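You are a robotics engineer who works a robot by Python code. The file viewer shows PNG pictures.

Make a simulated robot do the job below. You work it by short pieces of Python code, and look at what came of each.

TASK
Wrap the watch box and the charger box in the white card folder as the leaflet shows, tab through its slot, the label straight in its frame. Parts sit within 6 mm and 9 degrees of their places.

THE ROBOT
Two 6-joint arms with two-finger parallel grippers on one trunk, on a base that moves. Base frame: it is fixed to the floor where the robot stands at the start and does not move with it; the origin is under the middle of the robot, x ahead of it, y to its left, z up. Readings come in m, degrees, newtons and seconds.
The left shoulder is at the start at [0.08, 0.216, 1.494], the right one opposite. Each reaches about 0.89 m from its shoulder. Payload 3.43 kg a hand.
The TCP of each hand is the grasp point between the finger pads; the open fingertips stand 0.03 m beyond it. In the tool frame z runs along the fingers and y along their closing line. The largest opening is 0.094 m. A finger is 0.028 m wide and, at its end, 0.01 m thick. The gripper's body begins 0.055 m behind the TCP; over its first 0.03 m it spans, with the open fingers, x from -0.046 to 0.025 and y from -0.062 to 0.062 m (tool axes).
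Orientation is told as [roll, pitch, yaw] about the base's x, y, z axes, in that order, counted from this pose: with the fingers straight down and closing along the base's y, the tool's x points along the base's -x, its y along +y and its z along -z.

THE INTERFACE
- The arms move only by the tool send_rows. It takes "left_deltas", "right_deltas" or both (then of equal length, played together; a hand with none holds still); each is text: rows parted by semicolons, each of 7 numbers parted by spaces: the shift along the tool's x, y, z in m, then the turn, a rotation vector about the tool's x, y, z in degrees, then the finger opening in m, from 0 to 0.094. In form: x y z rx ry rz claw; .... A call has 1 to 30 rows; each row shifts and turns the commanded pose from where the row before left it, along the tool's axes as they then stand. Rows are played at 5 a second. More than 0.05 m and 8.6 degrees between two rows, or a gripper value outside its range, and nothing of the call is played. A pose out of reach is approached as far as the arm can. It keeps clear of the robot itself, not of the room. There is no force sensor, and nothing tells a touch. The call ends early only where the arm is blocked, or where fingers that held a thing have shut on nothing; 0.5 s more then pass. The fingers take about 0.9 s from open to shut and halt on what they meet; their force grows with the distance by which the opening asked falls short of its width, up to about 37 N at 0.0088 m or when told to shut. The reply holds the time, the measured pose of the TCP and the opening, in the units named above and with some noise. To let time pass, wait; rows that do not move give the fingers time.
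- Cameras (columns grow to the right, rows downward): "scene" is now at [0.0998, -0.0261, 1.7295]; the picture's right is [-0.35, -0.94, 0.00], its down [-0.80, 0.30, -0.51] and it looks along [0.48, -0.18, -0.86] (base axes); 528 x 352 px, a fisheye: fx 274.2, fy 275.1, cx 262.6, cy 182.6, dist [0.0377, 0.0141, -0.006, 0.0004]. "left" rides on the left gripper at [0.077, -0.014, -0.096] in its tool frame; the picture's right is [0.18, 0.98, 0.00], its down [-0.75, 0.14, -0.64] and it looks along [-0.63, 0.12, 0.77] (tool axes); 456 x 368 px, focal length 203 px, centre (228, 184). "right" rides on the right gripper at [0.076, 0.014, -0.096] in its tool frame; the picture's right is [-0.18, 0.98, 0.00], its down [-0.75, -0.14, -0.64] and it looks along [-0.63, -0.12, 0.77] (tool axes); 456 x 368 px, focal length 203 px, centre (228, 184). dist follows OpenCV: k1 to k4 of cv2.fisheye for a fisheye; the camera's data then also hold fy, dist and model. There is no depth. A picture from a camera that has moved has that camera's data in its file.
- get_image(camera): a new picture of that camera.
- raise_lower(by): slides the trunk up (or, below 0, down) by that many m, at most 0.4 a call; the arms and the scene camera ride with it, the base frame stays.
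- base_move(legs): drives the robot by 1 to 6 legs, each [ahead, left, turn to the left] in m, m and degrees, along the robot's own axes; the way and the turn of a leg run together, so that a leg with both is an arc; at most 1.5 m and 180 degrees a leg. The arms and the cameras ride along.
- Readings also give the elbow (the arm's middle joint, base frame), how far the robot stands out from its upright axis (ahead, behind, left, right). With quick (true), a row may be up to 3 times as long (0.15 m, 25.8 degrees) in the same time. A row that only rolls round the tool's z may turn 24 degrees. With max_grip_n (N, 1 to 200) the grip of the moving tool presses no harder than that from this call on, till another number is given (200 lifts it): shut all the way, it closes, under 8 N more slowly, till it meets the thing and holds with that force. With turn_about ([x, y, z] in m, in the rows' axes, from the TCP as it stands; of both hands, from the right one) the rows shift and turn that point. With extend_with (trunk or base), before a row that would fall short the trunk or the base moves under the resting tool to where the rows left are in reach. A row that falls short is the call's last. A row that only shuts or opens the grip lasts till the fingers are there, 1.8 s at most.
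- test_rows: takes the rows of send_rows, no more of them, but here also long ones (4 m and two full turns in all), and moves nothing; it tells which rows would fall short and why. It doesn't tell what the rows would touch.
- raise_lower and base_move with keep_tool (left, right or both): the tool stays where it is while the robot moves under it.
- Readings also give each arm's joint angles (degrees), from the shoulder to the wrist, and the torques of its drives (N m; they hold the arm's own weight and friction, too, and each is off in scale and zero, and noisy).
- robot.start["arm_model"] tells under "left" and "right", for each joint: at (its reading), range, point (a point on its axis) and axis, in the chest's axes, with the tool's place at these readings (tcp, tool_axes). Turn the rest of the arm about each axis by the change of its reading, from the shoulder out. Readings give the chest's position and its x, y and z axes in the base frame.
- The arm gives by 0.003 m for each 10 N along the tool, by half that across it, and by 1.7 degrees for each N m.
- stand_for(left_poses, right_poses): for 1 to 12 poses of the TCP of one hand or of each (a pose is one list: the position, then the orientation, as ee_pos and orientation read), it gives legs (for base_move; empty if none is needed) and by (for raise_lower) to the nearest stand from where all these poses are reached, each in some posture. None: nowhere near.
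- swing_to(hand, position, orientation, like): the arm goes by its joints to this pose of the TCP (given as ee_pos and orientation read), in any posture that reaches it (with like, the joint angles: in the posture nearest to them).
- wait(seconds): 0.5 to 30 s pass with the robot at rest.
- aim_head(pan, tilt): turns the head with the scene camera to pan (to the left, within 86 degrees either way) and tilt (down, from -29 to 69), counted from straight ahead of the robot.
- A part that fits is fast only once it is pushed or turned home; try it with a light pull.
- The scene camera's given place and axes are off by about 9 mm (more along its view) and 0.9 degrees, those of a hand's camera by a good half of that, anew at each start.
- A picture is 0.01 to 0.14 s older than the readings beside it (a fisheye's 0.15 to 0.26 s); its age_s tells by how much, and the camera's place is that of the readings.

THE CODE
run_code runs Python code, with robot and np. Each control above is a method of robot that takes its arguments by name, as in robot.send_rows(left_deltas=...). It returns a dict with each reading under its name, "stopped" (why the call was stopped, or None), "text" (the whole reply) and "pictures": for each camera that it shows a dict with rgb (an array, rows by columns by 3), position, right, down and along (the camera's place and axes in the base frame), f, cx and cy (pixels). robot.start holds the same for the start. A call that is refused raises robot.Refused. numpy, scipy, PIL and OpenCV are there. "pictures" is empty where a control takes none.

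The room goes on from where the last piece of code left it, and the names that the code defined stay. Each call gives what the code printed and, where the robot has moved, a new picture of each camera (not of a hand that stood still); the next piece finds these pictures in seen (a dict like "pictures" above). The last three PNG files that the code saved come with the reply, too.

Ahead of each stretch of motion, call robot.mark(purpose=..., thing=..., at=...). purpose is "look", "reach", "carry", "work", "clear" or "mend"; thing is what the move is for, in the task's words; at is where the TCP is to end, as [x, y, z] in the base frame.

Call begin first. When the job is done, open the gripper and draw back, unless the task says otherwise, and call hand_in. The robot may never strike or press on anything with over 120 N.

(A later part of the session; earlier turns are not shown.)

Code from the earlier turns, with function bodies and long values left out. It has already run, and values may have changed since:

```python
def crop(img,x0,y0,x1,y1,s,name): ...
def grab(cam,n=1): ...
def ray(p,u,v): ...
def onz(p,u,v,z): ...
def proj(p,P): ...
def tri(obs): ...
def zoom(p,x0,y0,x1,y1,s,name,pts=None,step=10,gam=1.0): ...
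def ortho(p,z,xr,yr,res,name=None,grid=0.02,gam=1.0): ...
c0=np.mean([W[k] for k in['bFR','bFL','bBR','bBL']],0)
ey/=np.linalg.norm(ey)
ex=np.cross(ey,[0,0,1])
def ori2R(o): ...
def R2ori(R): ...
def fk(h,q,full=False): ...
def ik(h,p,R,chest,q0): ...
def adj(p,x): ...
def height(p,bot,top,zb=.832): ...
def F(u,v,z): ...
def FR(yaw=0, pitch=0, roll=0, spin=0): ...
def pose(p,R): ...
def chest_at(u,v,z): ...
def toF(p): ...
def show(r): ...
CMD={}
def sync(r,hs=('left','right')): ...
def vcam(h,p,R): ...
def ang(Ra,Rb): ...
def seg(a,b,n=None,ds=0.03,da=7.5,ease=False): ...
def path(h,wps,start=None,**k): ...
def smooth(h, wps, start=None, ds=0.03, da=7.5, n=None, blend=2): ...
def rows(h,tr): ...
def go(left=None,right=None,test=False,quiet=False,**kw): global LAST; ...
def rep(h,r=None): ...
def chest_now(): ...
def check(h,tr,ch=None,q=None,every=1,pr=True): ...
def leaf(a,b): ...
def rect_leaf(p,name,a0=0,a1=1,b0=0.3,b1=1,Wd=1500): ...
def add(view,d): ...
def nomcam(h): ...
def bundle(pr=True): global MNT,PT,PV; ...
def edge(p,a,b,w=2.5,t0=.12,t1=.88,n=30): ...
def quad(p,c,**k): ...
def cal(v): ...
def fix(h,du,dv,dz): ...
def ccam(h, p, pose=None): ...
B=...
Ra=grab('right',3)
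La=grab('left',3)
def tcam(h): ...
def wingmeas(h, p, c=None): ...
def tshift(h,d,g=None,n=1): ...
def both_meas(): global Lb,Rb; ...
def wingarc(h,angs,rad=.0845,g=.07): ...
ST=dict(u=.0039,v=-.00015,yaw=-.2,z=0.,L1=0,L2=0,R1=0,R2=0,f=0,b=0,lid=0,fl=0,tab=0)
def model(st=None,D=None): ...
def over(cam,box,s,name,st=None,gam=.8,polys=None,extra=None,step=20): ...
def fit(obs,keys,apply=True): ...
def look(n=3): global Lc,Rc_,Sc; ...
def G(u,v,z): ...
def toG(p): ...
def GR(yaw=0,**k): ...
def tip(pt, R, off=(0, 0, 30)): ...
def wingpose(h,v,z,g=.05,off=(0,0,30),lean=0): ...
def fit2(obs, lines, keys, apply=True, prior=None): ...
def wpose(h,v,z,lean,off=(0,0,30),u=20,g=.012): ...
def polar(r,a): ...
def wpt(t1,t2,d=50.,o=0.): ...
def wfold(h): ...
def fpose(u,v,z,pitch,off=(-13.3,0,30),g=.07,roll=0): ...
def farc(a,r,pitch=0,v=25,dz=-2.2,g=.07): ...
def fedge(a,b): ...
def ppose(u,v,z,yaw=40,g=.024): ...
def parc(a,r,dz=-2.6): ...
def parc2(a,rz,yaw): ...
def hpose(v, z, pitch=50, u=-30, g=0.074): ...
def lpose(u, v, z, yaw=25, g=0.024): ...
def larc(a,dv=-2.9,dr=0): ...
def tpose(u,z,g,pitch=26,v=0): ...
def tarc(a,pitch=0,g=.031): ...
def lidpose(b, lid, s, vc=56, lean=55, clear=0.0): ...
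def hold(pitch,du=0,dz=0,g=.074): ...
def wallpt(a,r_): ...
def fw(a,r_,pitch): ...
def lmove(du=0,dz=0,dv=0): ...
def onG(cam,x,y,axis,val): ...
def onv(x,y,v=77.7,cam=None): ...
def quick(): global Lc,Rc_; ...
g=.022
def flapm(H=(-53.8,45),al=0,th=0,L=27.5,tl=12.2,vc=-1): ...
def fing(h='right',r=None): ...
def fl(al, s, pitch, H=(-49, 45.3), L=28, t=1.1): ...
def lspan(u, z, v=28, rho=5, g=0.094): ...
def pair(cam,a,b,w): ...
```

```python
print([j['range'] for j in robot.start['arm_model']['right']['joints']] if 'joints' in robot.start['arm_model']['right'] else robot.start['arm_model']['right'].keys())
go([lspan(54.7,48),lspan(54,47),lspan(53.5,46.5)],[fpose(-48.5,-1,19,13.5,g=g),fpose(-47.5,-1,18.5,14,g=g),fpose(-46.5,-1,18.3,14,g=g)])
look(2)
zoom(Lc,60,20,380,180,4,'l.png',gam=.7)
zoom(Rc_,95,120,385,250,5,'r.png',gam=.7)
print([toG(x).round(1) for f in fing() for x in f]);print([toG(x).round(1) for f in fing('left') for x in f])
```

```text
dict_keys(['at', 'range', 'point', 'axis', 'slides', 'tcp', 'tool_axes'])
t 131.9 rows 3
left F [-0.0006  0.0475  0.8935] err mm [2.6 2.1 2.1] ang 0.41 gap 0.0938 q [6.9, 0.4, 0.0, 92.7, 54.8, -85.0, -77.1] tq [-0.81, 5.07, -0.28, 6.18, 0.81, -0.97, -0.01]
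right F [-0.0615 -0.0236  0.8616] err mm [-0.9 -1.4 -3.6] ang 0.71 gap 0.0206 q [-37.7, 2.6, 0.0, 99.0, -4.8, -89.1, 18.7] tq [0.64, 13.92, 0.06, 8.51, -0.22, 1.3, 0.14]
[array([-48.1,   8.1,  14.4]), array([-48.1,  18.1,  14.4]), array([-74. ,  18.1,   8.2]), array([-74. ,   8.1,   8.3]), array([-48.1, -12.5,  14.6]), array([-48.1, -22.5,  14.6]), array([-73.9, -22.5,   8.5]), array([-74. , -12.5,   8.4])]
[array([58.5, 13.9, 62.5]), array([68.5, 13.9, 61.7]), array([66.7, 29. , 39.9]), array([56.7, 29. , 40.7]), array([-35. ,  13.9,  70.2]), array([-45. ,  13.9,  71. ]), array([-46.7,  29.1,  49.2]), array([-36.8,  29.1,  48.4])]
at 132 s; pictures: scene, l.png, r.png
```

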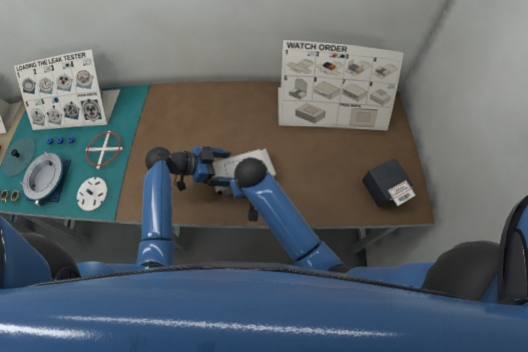

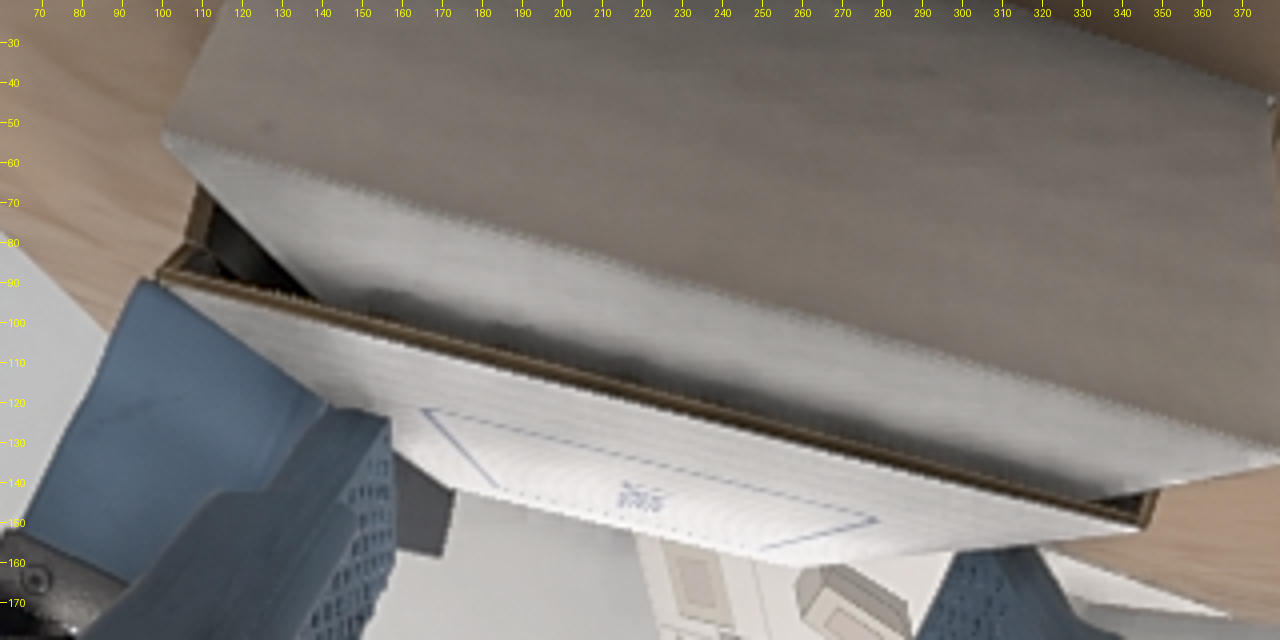

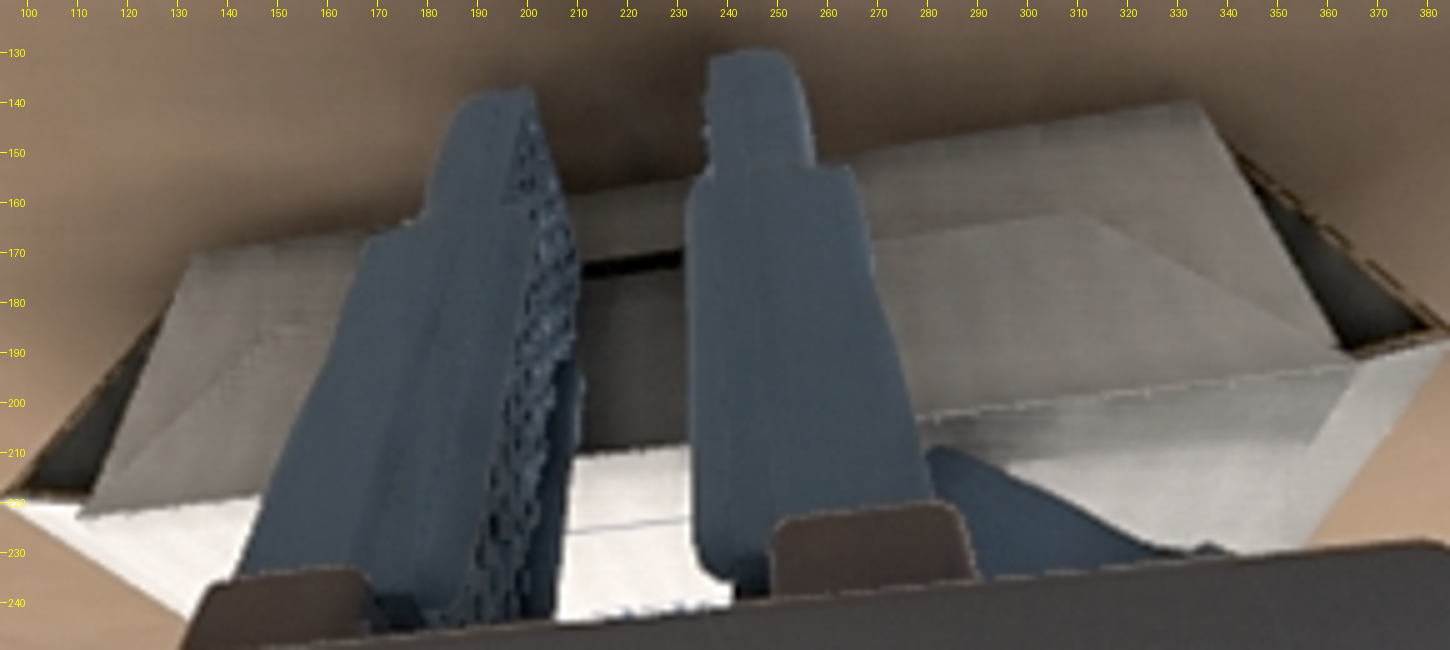

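```python
print('base',pair(Rc_,(333,139),(133,170.5),154.5))
print('H',pair(Rc_,(366,192.5),(109.5,223.5),154.5))
print('T',pair(Rc_,(311,161.5),(151,184.5),111))
go(None,[fpose(-45.3,-1,19.3,13.5,g=g)]+[fpose(-44.2,-1,20.3,13,g=g)]*8)
rep('left')
look(2)
zoom(Lc,60,20,400,180,4,'l.png',gam=.7)
zoom(Rc_,85,120,395,250,5,'r.png',gam=.7)
print([toG(x).round(1) for f in fing() for x in f]);print([toG(x).round(1) for f in fing('left') for x in f])
```

```text
base [-44.1  -0.9  -0.   -0.9]
H [-49.1  -0.8  49.4  -0.9]
T [-48.1  -0.2  21.   -0.5]
t 133.8 rows 9
right F [-0.0589 -0.0228  0.8635] err mm [-1.  -1.4 -4. ] ang 0.91 gap 0.0206 q [-37.3, 3.5, 0.0, 98.5, -4.3, -90.5, 18.2] tq [0.66, 17.67, 0.06, 9.36, -0.17, 1.8, 0.13]
left F [-0.001   0.0465  0.8947] err mm [2.2 1.2 3.3] ang 0.32 gap 0.0938 q [7.0, 0.4, 0.0, 92.6, 54.8, -85.0, -77.0] tq [-1.39, 4.48, -0.37, 5.65, 0.71, -1.24, -0.02]
[array([-46. ,   8.2,  15.9]), array([-46. ,  18.2,  15.9]), array([-72. ,  18. ,  10.2]), array([-72. ,   8. ,  10.3]), array([-45.9, -12.4,  16.1]), array([-45.9, -22.4,  16.1]), array([-71.9, -22.5,  10.5]), array([-71.9, -12.5,  10.4])]
[array([57.9, 13.2, 63.6]), array([67.8, 13.3, 62.8]), array([66. , 28.5, 41. ]), array([56. , 28.4, 41.9]), array([-35.6,  13.1,  71.4]), array([-45.6,  13.1,  72.2]), array([-47.4,  28.3,  50.5]), array([-37.5,  28.3,  49.6])]
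at 134 s; pictures: scene, l.png, r.png
```

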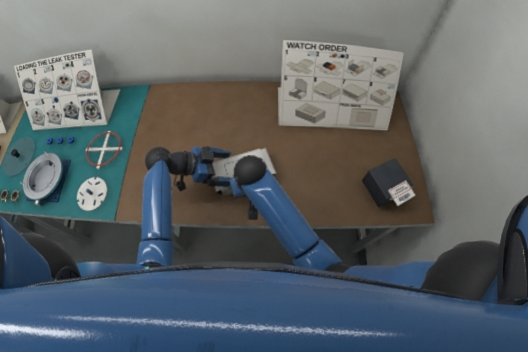

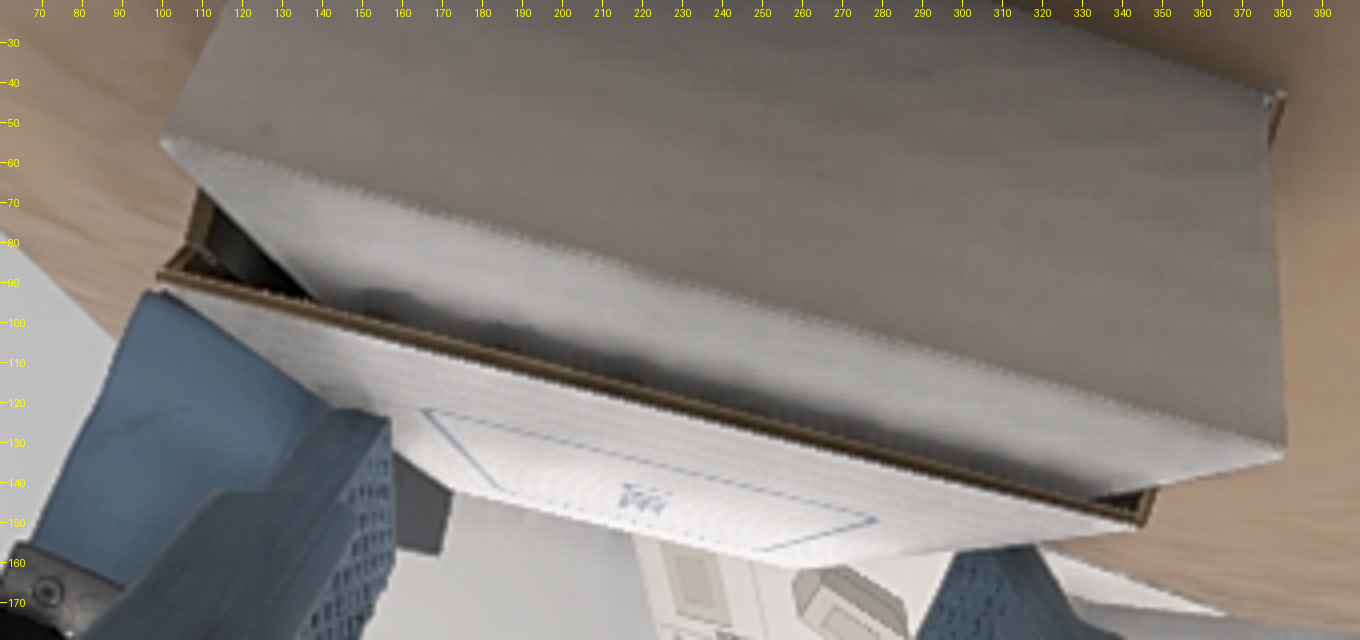

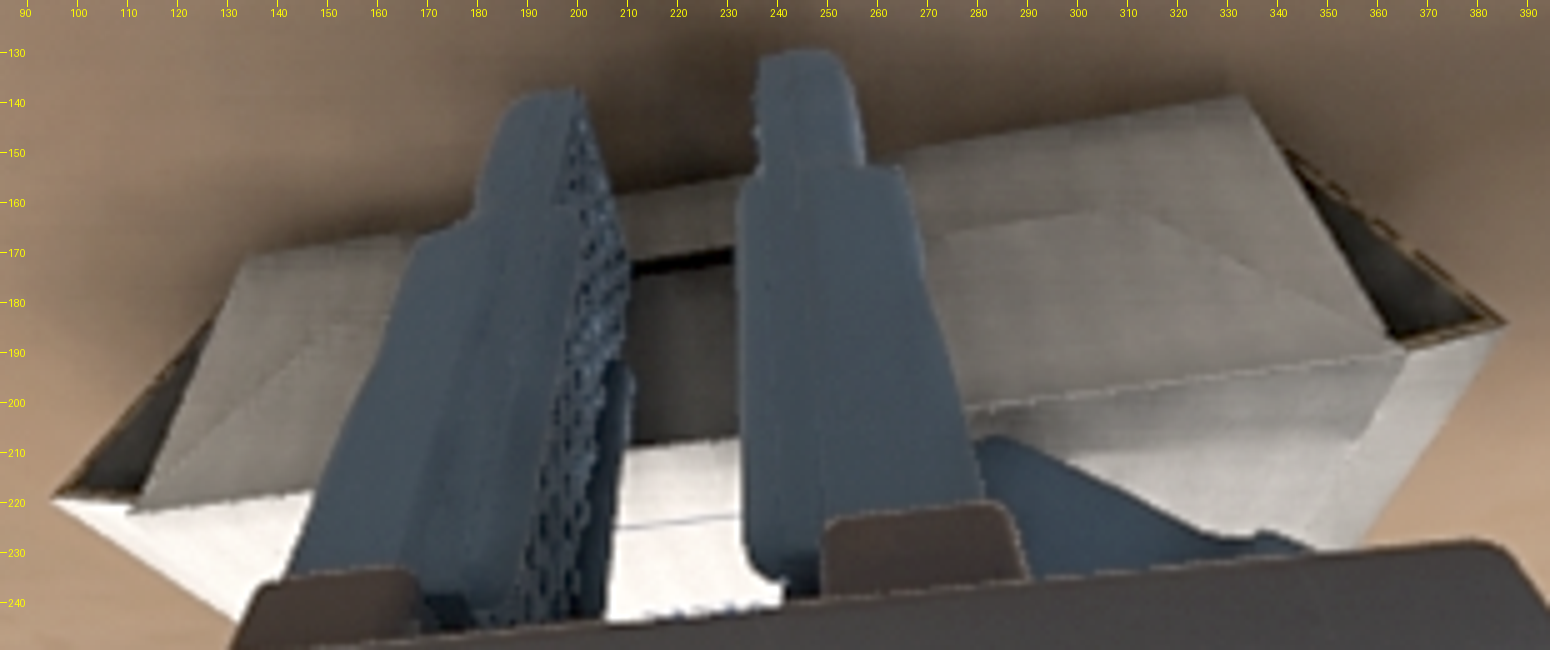

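```python
go([lspan(54.5,48),lspan(55.5,49.5),lspan(56,50),lspan(56,50)],[fpose(-45,-1,19.8,13.5,g=g),fpose(-47,-1,19,14,g=g),fpose(-49.5,-1,18,15,g=g),fpose(-52,-1,17.5,16,g=g)])
look(2)
zoom(Lc,60,20,400,180,4,'l.png',gam=.7)
zoom(Rc_,85,120,395,250,5,'r.png',gam=.7)
print([toG(x).round(1) for f in fing() for x in f]);print([toG(x).round(1) for f in fing('left') for x in f])
```

```text
t 135.5 rows 4
left F [0.0001 0.0473 0.8945] err mm [ 0.9  1.2 -0.4] ang 0.24 gap 0.0938 q [6.9, 0.7, 0.0, 92.5, 54.7, -85.4, -76.9] tq [0.61, 9.12, -0.02, 8.01, 1.18, 0.15, 0.07]
right F [-0.0666 -0.0255  0.8638] err mm [-0.  -1.2  0.1] ang 0.45 gap 0.0209 q [-38.3, 0.8, 0.0, 101.2, -5.5, -87.3, 19.5] tq [-0.12, 9.78, 0.22, 7.05, -0.03, 0.15, 0.11]
[array([-52.6,   8.2,  17.4]), array([-52.6,  18.2,  17.4]), array([-78.2,  18.2,  10.3]), array([-78.2,   8.2,  10.3]), array([-52.6, -12.7,  17.5]), array([-52.6, -22.7,  17.6]), array([-78.2, -22.7,  10.4]), array([-78.2, -12.7,  10.4])]
[array([58.9, 13.4, 63.2]), array([68.9, 13.3, 62.3]), array([67.1, 28.6, 40.6]), array([57.1, 28.7, 41.5]), array([-34.5,  13.8,  71.3]), array([-44.5,  13.8,  72.1]), array([-46.3,  29.1,  50.4]), array([-36.4,  29. ,  49.6])]
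at 136 s; pictures: scene, right, l.png, r.png
```

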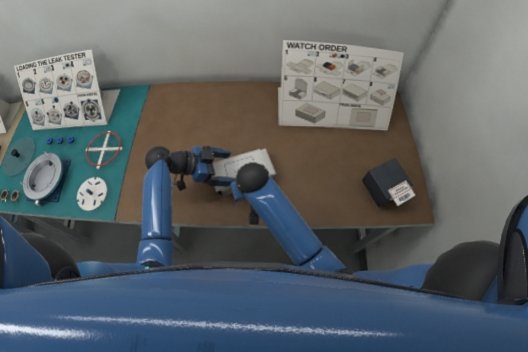

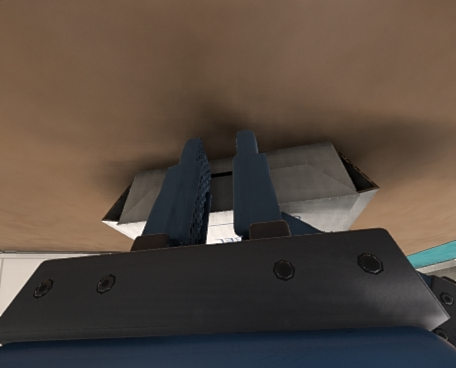

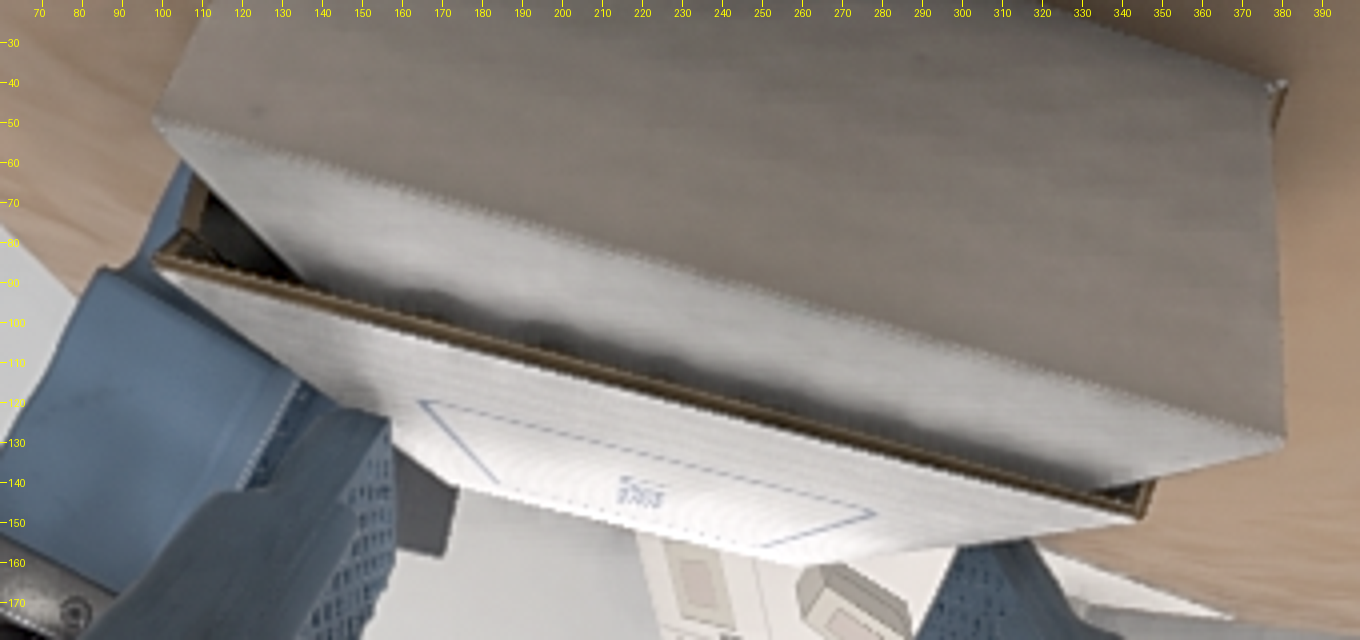

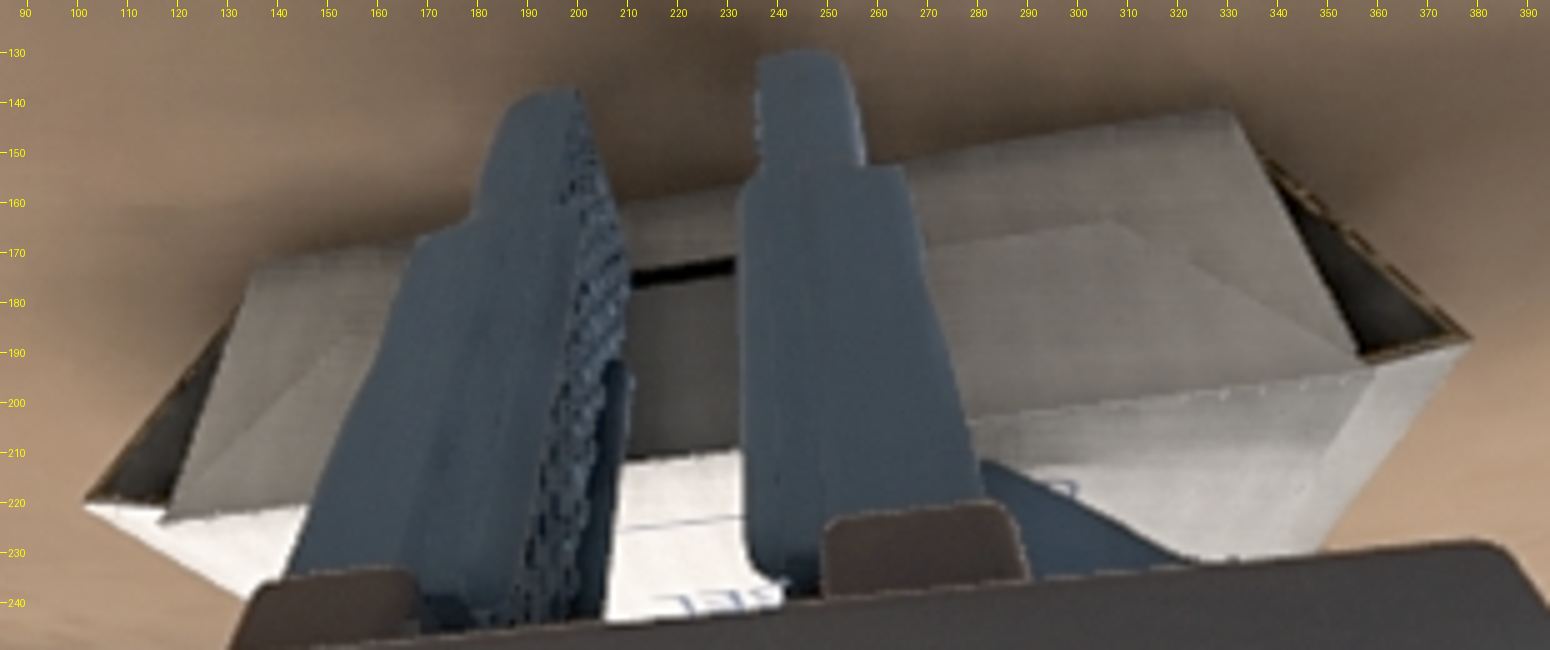

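```python
print('base',pair(Rc_,(330.5,141),(135.5,172),154.5))
print('H',pair(Rc_,(360,193.5),(116,224.5),154.5))
print('T',pair(Rc_,(307.5,163.5),(153,187),111))
print('side',onG(Rc_,379.5,187.5,0,-44),onG(Rc_,101,219.5,0,-42))
import types
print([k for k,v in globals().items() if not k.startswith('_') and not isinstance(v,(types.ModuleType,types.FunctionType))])
import linecache,re
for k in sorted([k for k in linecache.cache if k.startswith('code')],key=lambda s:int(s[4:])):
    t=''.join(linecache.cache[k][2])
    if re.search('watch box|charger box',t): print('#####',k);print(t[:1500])
```

```text
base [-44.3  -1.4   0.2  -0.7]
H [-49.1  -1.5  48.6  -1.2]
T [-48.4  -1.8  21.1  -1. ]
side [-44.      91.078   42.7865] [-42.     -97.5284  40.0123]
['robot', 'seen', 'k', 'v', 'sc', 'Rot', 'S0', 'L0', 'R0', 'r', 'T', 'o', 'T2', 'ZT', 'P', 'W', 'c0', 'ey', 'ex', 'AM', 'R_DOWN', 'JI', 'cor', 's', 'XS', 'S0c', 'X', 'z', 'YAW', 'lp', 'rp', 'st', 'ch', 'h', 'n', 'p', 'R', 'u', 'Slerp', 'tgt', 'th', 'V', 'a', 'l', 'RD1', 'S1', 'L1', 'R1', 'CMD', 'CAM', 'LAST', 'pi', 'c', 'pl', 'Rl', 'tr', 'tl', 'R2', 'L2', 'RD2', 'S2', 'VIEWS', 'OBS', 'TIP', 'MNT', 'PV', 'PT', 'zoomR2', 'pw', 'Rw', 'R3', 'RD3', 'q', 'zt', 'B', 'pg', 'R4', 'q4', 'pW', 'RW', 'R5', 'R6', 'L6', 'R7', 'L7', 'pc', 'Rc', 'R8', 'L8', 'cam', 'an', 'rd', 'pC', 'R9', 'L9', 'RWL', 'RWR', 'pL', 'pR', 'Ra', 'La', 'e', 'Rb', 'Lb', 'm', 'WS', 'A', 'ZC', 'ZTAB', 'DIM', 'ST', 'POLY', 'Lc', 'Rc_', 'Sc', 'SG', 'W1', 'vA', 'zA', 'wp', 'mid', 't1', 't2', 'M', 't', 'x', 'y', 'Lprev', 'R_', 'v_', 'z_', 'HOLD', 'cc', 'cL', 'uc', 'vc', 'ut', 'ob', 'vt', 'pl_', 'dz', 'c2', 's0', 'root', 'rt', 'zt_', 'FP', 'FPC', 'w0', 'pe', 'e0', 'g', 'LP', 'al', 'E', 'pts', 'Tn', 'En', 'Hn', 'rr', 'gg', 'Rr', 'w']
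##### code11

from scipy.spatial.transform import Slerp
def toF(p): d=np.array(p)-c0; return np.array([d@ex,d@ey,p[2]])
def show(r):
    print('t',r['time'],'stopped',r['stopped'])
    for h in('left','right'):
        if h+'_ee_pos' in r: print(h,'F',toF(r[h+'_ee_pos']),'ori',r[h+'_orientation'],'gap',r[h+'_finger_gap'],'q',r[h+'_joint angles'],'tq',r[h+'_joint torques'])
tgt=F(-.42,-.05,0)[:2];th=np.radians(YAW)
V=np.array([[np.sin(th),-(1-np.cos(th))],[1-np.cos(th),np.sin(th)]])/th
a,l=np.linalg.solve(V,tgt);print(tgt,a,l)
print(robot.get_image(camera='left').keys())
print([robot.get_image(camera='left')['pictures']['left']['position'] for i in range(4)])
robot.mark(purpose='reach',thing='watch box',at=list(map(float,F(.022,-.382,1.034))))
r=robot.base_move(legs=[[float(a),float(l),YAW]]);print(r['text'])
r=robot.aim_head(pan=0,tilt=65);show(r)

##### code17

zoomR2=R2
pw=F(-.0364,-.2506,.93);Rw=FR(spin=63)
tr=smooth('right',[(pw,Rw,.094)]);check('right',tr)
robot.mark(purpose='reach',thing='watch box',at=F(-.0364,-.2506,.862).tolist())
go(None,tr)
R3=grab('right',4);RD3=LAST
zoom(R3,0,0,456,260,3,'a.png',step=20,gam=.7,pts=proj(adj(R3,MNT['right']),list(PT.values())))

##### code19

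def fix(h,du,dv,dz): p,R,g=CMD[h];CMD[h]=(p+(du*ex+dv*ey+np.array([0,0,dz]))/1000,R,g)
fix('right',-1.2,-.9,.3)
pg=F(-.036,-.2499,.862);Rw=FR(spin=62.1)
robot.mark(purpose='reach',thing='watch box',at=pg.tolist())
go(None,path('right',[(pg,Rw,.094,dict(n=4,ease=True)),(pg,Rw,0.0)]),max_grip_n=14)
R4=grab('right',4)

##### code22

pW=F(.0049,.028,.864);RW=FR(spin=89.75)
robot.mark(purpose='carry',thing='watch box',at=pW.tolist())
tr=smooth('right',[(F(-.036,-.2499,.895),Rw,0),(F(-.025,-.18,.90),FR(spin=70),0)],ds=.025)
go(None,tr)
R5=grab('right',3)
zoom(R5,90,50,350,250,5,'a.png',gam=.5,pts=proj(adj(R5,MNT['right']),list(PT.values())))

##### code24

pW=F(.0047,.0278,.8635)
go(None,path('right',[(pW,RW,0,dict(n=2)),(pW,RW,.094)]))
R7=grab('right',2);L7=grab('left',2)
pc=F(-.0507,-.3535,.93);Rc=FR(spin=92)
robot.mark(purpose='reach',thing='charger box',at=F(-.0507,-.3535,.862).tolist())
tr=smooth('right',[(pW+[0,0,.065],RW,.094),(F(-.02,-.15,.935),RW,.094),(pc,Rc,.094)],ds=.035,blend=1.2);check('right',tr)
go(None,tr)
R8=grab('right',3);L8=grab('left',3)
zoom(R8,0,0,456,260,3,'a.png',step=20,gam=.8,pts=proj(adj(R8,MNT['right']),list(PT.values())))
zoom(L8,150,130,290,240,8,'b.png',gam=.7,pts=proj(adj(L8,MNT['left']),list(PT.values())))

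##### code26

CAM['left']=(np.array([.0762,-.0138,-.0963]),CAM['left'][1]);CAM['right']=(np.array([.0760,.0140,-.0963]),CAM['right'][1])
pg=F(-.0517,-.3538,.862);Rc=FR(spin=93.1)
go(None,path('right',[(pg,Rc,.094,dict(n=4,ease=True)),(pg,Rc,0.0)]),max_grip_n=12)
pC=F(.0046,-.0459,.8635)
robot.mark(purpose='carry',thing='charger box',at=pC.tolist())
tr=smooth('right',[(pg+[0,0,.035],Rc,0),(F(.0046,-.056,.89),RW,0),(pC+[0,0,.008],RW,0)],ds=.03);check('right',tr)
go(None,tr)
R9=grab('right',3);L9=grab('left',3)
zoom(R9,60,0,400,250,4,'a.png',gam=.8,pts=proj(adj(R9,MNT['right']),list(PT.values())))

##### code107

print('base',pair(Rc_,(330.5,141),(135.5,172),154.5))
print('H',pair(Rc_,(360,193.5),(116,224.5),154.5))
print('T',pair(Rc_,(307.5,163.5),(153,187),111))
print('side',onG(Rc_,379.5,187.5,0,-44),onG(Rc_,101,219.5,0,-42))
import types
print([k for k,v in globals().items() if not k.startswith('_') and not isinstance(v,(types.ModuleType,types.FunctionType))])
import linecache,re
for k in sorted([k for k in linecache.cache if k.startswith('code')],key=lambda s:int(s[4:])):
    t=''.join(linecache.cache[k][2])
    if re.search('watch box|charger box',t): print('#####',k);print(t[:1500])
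at 136 s; pictures: none, as the robot has not moved
```

```python
for k,v in PT.items(): print(k,(toF(v)*1000).round(1))
print(toF(c0),B if not isinstance(B,dict) else {k:toF(v) for k,v in B.items()})
look(2)
zoom(Ra,60,0,400,300,3,'a.png',gam=.8,step=20);zoom(La,60,0,400,300,3,'b.png',gam=.8,step=20)
zoom(Sc,180,120,320,230,8,'s.png',gam=.9)
```

```text
fwR [-92.1 -77.7 821.9]
fwL [-92.3  77.9 821.6]
bFR [-45.9 -77.8 821.9]
bFL [-45.8  78.  821.1]
bBR [ 53.7 -78.1 820.7]
bBL [ 53.6  77.3 820.3]
lidcR [101.9 -77.9 821.1]
lidcL [102.3  77.6 820.1]
flapcR [206.3 -78.9 820.4]
flapcL [206.5  77.7 819.9]
flapeR [234.9 -57.5 821.1]
flapeL [234.1  55.7 821.7]
tab0R [236.1 -22.4 820.3]
tab0L [234.2  20.5 822.3]
slot1R [-68.4 -24.3 821.5]
slot1L [-68.4  24.2 821.5]
slot0R [-61.8 -24.4 821.5]
slot0L [-61.9  24.1 821.3]
wLc_n [-45.7 121.4 820.2]
wLc_f [ 53.6 121.3 820. ]
wLe_n [-37.9 171.7 821.1]
wRc_n [ -46.6 -121.7  822.7]
wRe_n [ -38.1 -171.8  821.5]
W_FL [-35.1  70.5 821.4]
W_FR [-34.7 -13.7 820.9]
W_BL [ 44.5  69.6 820.7]
W_BR [ 44.3 -13.7 820.9]
C_FL [-34.7 -20.8 821.1]
C_FR [-34.7 -70.3 821.8]
C_BL [ 44.3 -20.9 820.9]
C_BR [ 44.1 -70.5 821.4]
wLe_f [ 45.7 171.7 821. ]
tab1R [247.6 -17.3 820.4]
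tab1L [246.   17.  822.2]
wRc_f [  53.2 -122.3  821.3]
wt_BR [ -19.7 -304.1  858.6]
ct_FL [ -88.4 -330.5  853.4]
ct_FR [ -91.  -379.8  859.5]
ct_BL [ -12.9 -326.3  857.5]
ct_BR [  -9.9 -375.8  858.6]
lab_BR [ -35.  -526.5  895.5]
lab_FR [ -86.3 -551.3  893.8]
lab_BL [ -66.5 -454.7  891.7]
wRe_f [  45.  -172.3  821.5]
wt_BL [  17.4 -232.1  858.6]
wt_FL [ -52.2 -195.7  858.9]
[0.    0.    0.833] [[ 0.0442 -0.0705  0.869 ]
 [-0.0339 -0.0703  0.869 ]
 [-0.0337 -0.0216  0.869 ]
 [ 0.0445 -0.0217  0.869 ]]
at 136 s; pictures: a.png, b.png, s.png
```

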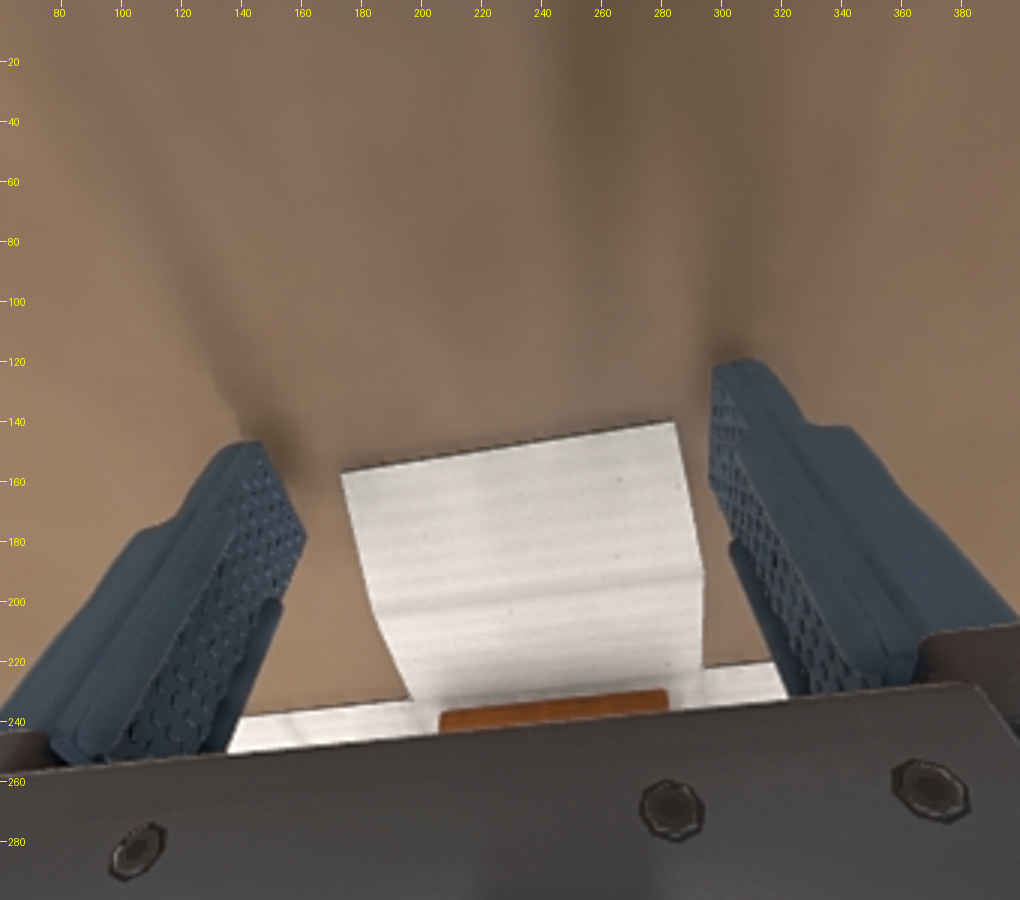

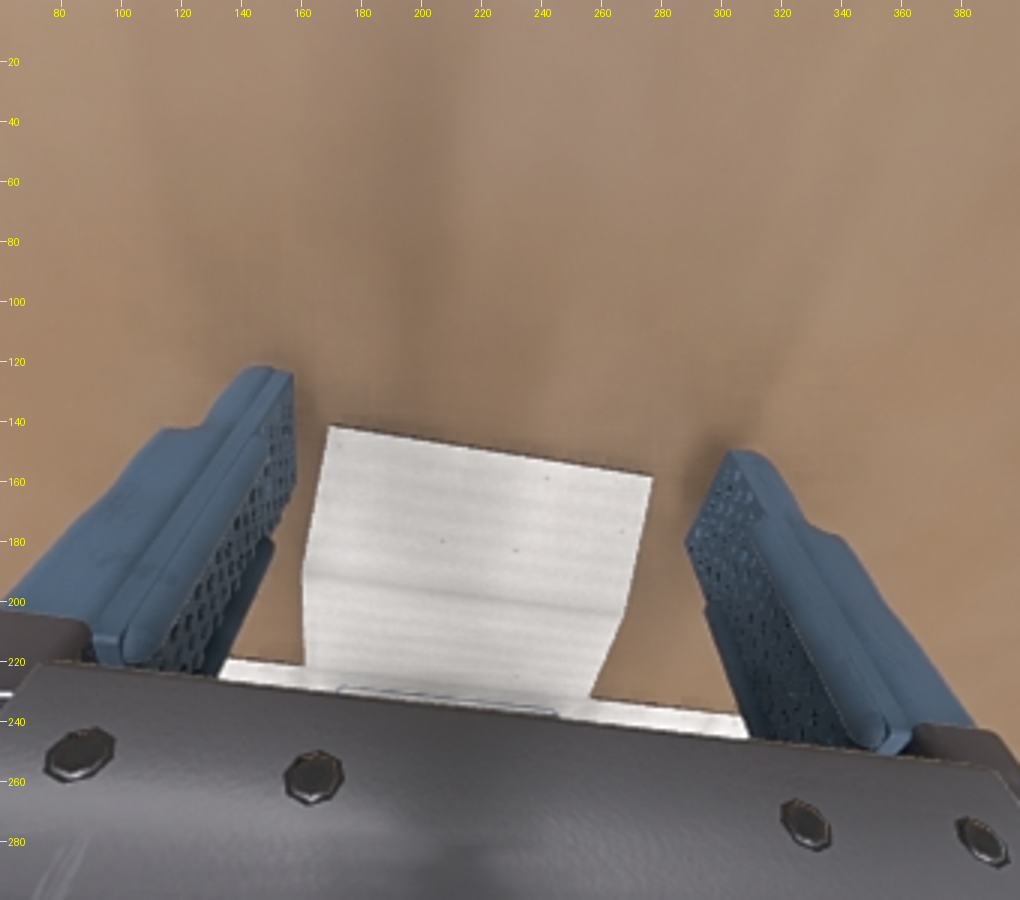

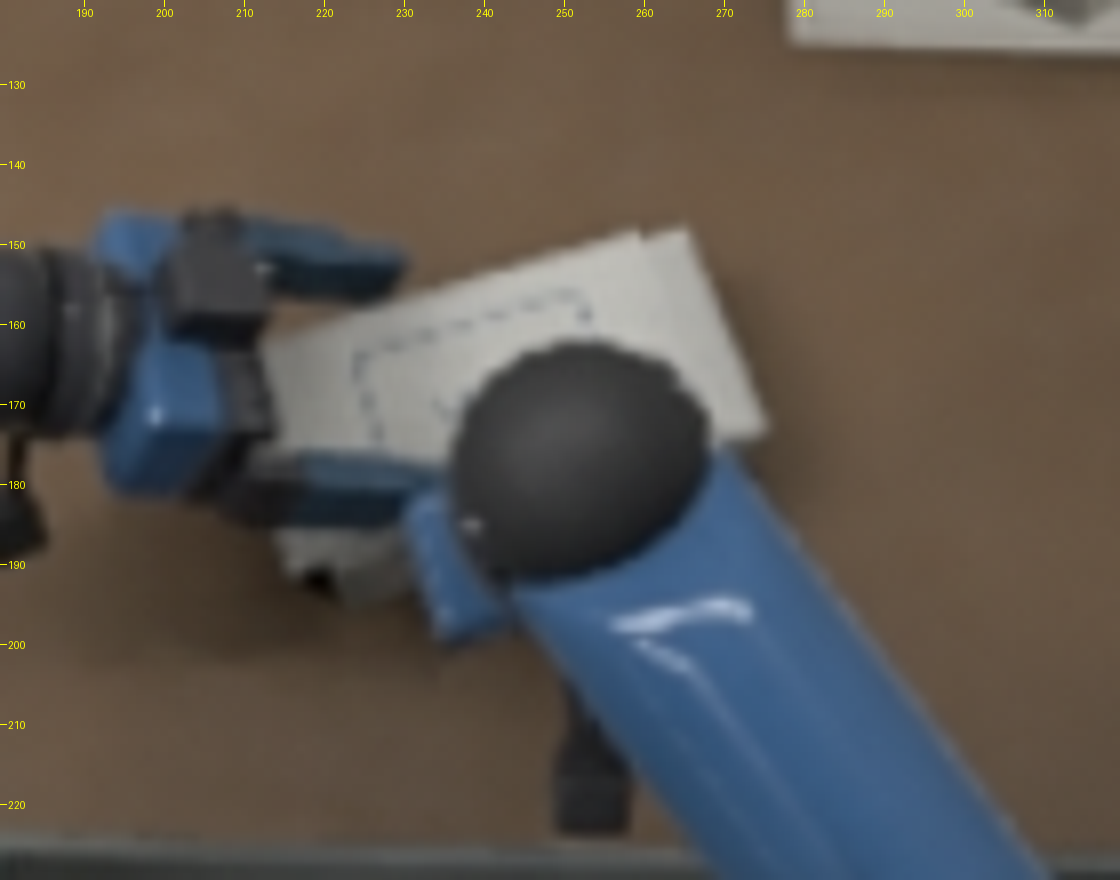

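```python
o=toF(G(6.3,-1.4,0));ST['u'],ST['v']=float(o[0]),float(o[1]);ST['yaw']+=.6
ST.update(dict(L1=72,L2=104,R1=66,R2=108,f=87,b=92,lid=88,fl=92,tab=88))
print(robot.start['arm_model']['right']['range'])
def fpts(p,R,g):
    P=[(x,s*(g*500+y),z) for s in(1,-1) for x in(-14,-7,0,7,14) for z in np.arange(30,-56,-5.) for y in(0,5,10 if z>7 else 15)]
    return p+np.array(P)@R.T/1000
def clear(tr,lo=(-56,-97,-2),hi=(51,93,49),gs=None):
    out=[]
    for p,R,g in tr:
        d=1e9
        for gg in gs or [g]:
            X=np.array([toG(x) for x in fpts(p,R,gg)]);q=np.maximum(np.array(lo)-X,X-np.array(hi))
            d=min(d,np.min(np.where(q.max(1)>0,np.linalg.norm(np.maximum(q,0),axis=1),q.max(1))))
        out.append((round(float(d)),round(float(X[:,2].min()))))
    print(out)
def lside(v,z,lean=35,g=.03,u=0): return wpose('left',v,z,lean,off=(-13.3,0,30),u=u,g=g)
def rside(v,z,lean=22,g=.022,u=0,pitch=10,spin=-90,off=(13.3,0,30)):
    R=GR(spin=spin,roll=lean,pitch=pitch);return (tip(G(u,-v,z),R,off),R,g)
p,R,_=CMD['left']
TL=smooth('left',[(p+[0,0,.016],R,.094),lside(70,72,lean=45),lside(102,62,lean=38),lside(101,34)],ds=.022,blend=1)
TL=[(p,R,.094 if i<1 else .03) for i,(p,R,_) in enumerate(TL)]
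c=(0,0,30)
TR=smooth('right',[rside(8,26,2,u=-80,pitch=16,spin=-6,off=c),rside(50,62,8,u=-72,pitch=15,spin=-35,off=c),rside(112,60,17,u=-22,pitch=12,spin=-72,off=c),rside(104,33)],ds=.025,da=8,blend=1.5)
clear(TL,gs=[.094,.06,.03]);clear(TR)
check('left',TL+[lside(75,32)]);check('right',TR+[rside(75,32)])
```

```text
[[-107.0, 107.0], [-66.0, 124.0], [0.0, 0.0], [2.0, 147.0], [-164.0, 164.0], [-115.0, 115.0], [-172.0, 172.0]]
[(2, 53), (7, 57), (5, 55), (3, 52), (12, 46), (8, 29), (7, 18)]
[(6, 17), (5, 27), (1, 36), (8, 45), (13, 52), (11, 55), (6, 55), (6, 53), (7, 52), (8, 48), (5, 38), (4, 26), (6, 19)]
left n 8 maxerr 0.0 at 7 min [  7.  -3.   0.  94.  34. -95. -79.] max [ 13.   0.   0. 105.  55. -86. -75.] step 5.0
right n 14 maxerr 0.0 at 11 min [-37.  -1.   0.  84.  -4. -97.  21.] max [ -8.  15.   0. 110.  24. -88.  83.] step 6.0
at 136 s; pictures: none, as the robot has not moved
```

```python
p,R,_=CMD['left']
TL=[(p+[0,0,.008]+ex*.002,R,.094)]
TL+=smooth('left',[(p+[0,0,.02]+ey*.006,R,.094),lside(75,77,lean=45),lside(106,66,lean=38),lside(102,34)],start=TL[0],n=12,blend=1)
TL=[(p,R,.094 if i<2 else .03) for i,(p,R,_) in enumerate(TL)]
TR=smooth('right',[rside(8,27,2,u=-85,pitch=16,spin=-6,off=c),rside(50,64,8,u=-77,pitch=15,spin=-35,off=c),rside(116,64,17,u=-22,pitch=12,spin=-72,off=c),rside(106,34)],ds=.025,da=8,blend=1.5)
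clear(TL,gs=[.094,.06,.03]);clear(TR)
robot.mark(purpose='reach',thing='side walls of the white card folder',at=[float(x) for x in TR[-1][0]])
go(TL,TR)
look(2)
over(Lc,[40,60,420,280],3,'l.png',step=20)
over(Rc_,[40,20,420,280],3,'r.png',step=20)
over(Sc,[180,120,320,230],8,'s.png',step=10)
```

```text
[(1, 51), (6, 56), (10, 60), (11, 61), (10, 60), (10, 59), (8, 58), (12, 55), (17, 52), (16, 45), (11, 36), (9, 24), (8, 18)]
[(8, 17), (11, 27), (7, 36), (11, 46), (17, 54), (15, 57), (10, 57), (10, 57), (11, 56), (13, 52), (9, 41), (7, 27), (8, 20)]
t 138.6 rows 13
left F [-0.0328  0.1252  0.8732] err mm [0.9 1.8 1.3] ang 0.46 gap 0.0297 q [12.1, -3.0, 0.0, 101.6, 35.1, -93.1, -79.6] tq [0.55, 7.23, -0.17, 8.29, 0.83, 0.09, 0.1]
right F [ 0.0468 -0.1259  0.8788] err mm [-0.6 -2.6  1.3] ang 0.22 gap 0.0209 q [-7.4, 14.6, 0.0, 84.4, 23.4, -93.6, 79.1] tq [-0.06, 14.0, 0.33, 6.62, 0.49, 0.1, 0.01]
at 139 s; pictures: scene, right, left, l.png, r.png, s.png
```

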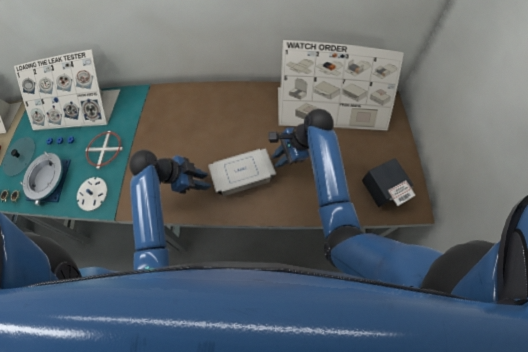

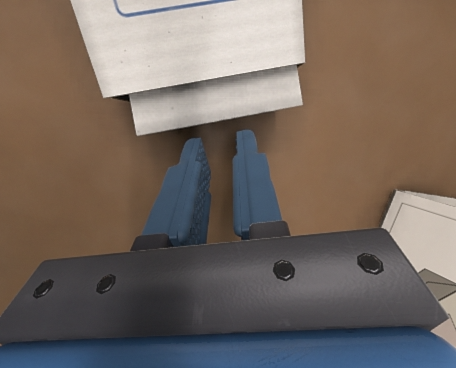

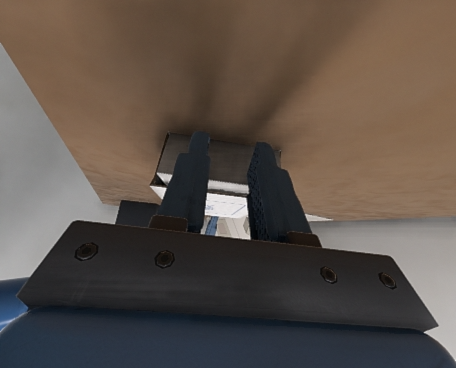

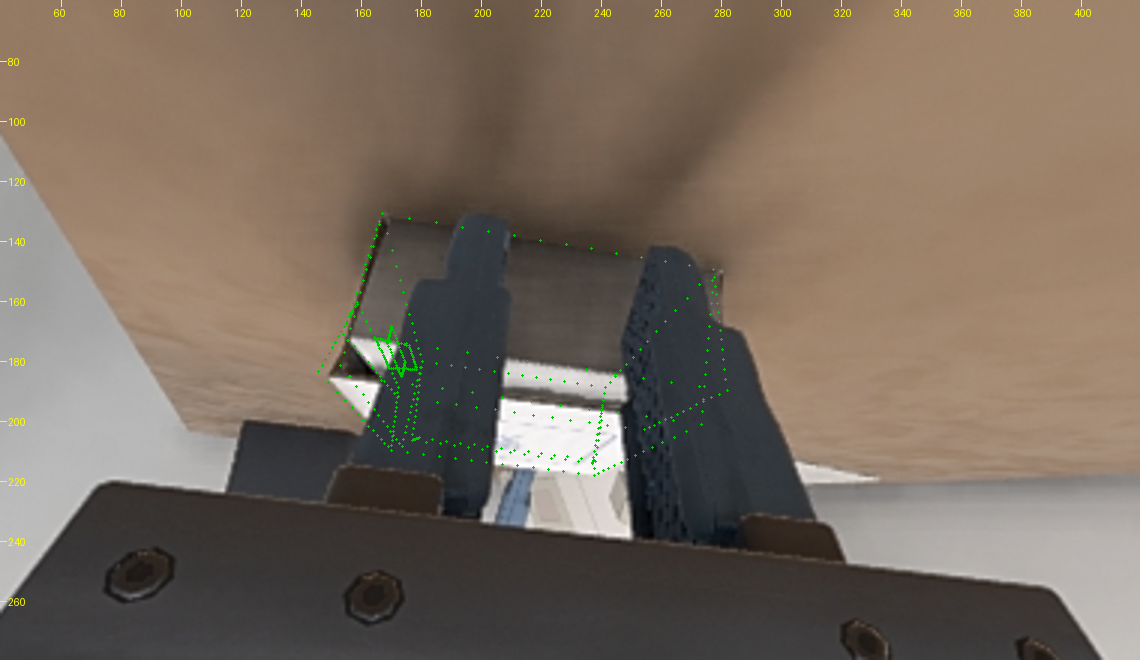

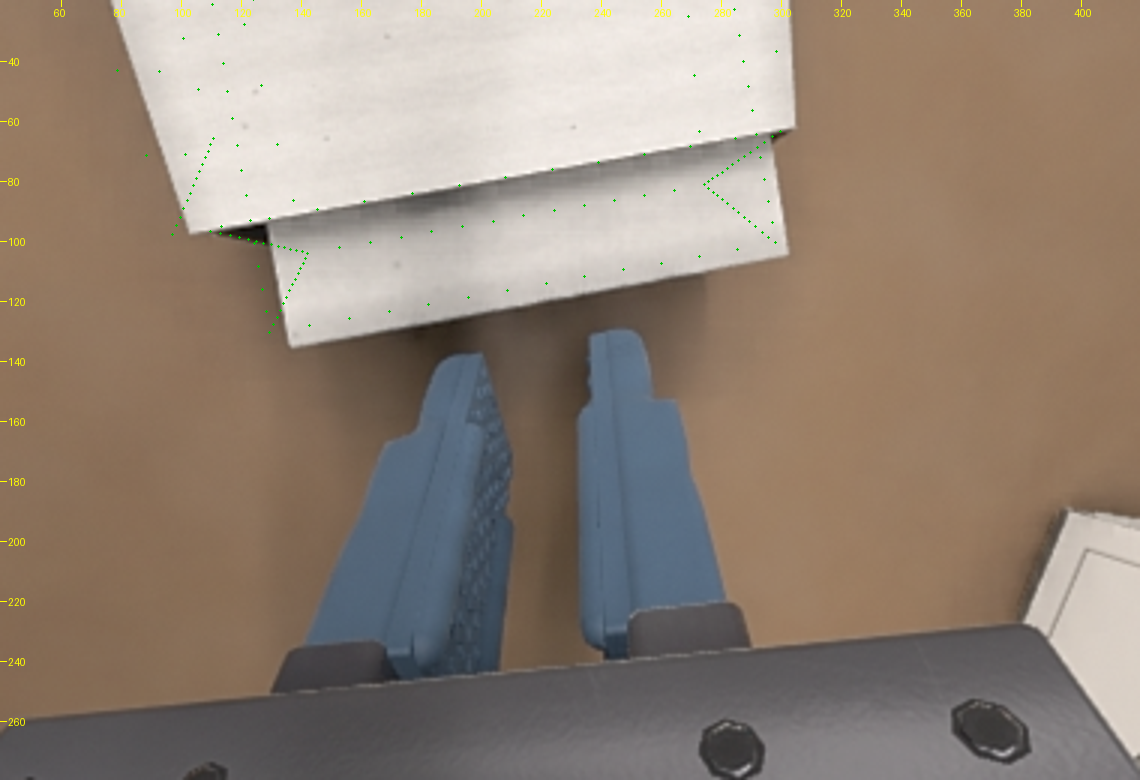

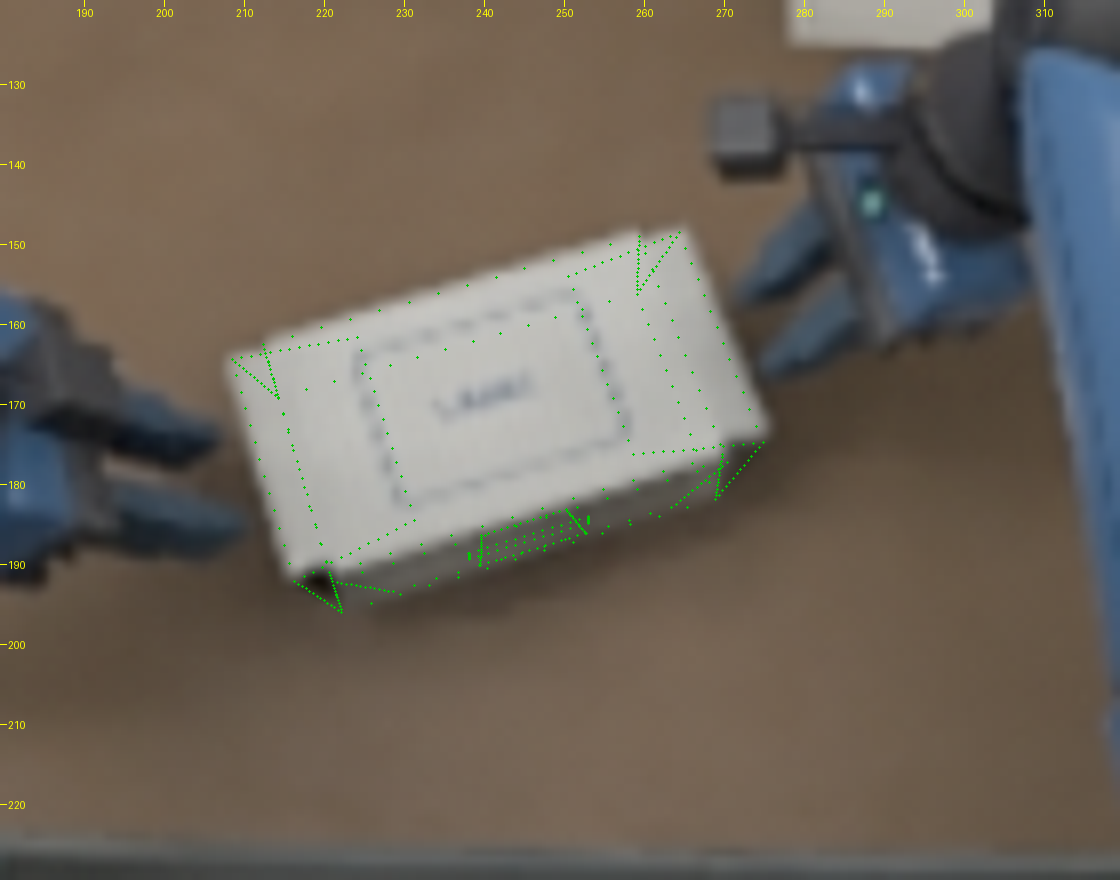

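```python
robot.mark(purpose='work',thing='side walls of the white card folder',at=[float(x) for x in rside(75,33)[0]])
go([lside(v,33) for v in(96,89,85,81.5,78.5,77)],[rside(v,33) for v in(100,93,87.5,82.5,78.5,76.5)])
look(2)
over(Lc,[100,90,360,240],4,'l.png',step=20,polys=[])
over(Rc_,[60,20,380,220],4,'r.png',step=20,polys=[])
print([toG(x).round(1) for f in fing() for x in f]);print([toG(x).round(1) for f in fing('left') for x in f])
```

```text
t 140.2 rows 6
left F [-0.0241  0.1013  0.8717] err mm [1.4 1.5 0.8] ang 0.22 gap 0.0297 q [7.8, -2.4, 0.0, 100.7, 34.4, -90.5, -76.1] tq [0.56, 7.81, -0.24, 8.13, 1.08, 0.2, 0.0]
right F [ 0.0386 -0.0956  0.8764] err mm [ 0.8 -0.2 -0.1] ang 0.27 gap 0.0209 q [-11.3, 13.7, 0.0, 85.4, 22.9, -92.1, 82.5] tq [0.83, 13.93, 0.11, 6.75, 0.81, -0.02, 0.09]
[array([  12.7, -101.8,   24.9]), array([  22.5, -101.8,   26.6]), array([ 20.9, -77.1,  36.3]), array([ 11. , -77.1,  34.6]), array([  -7.9, -101.8,   21.3]), array([ -17.7, -101.8,   19.6]), array([-19.4, -77.1,  29.3]), array([ -9.6, -77.1,  31. ])]
[array([16.6, 77.9, 33.9]), array([26.6, 77.9, 33.9]), array([26.6, 99.6, 18.5]), array([16.6, 99.6, 18.5]), array([-13.1,  77.9,  33.9]), array([-23.1,  77.9,  33.9]), array([-23.1,  99.7,  18.5]), array([-13.1,  99.7,  18.5])]
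at 140 s; pictures: scene, right, left, l.png, r.png
```

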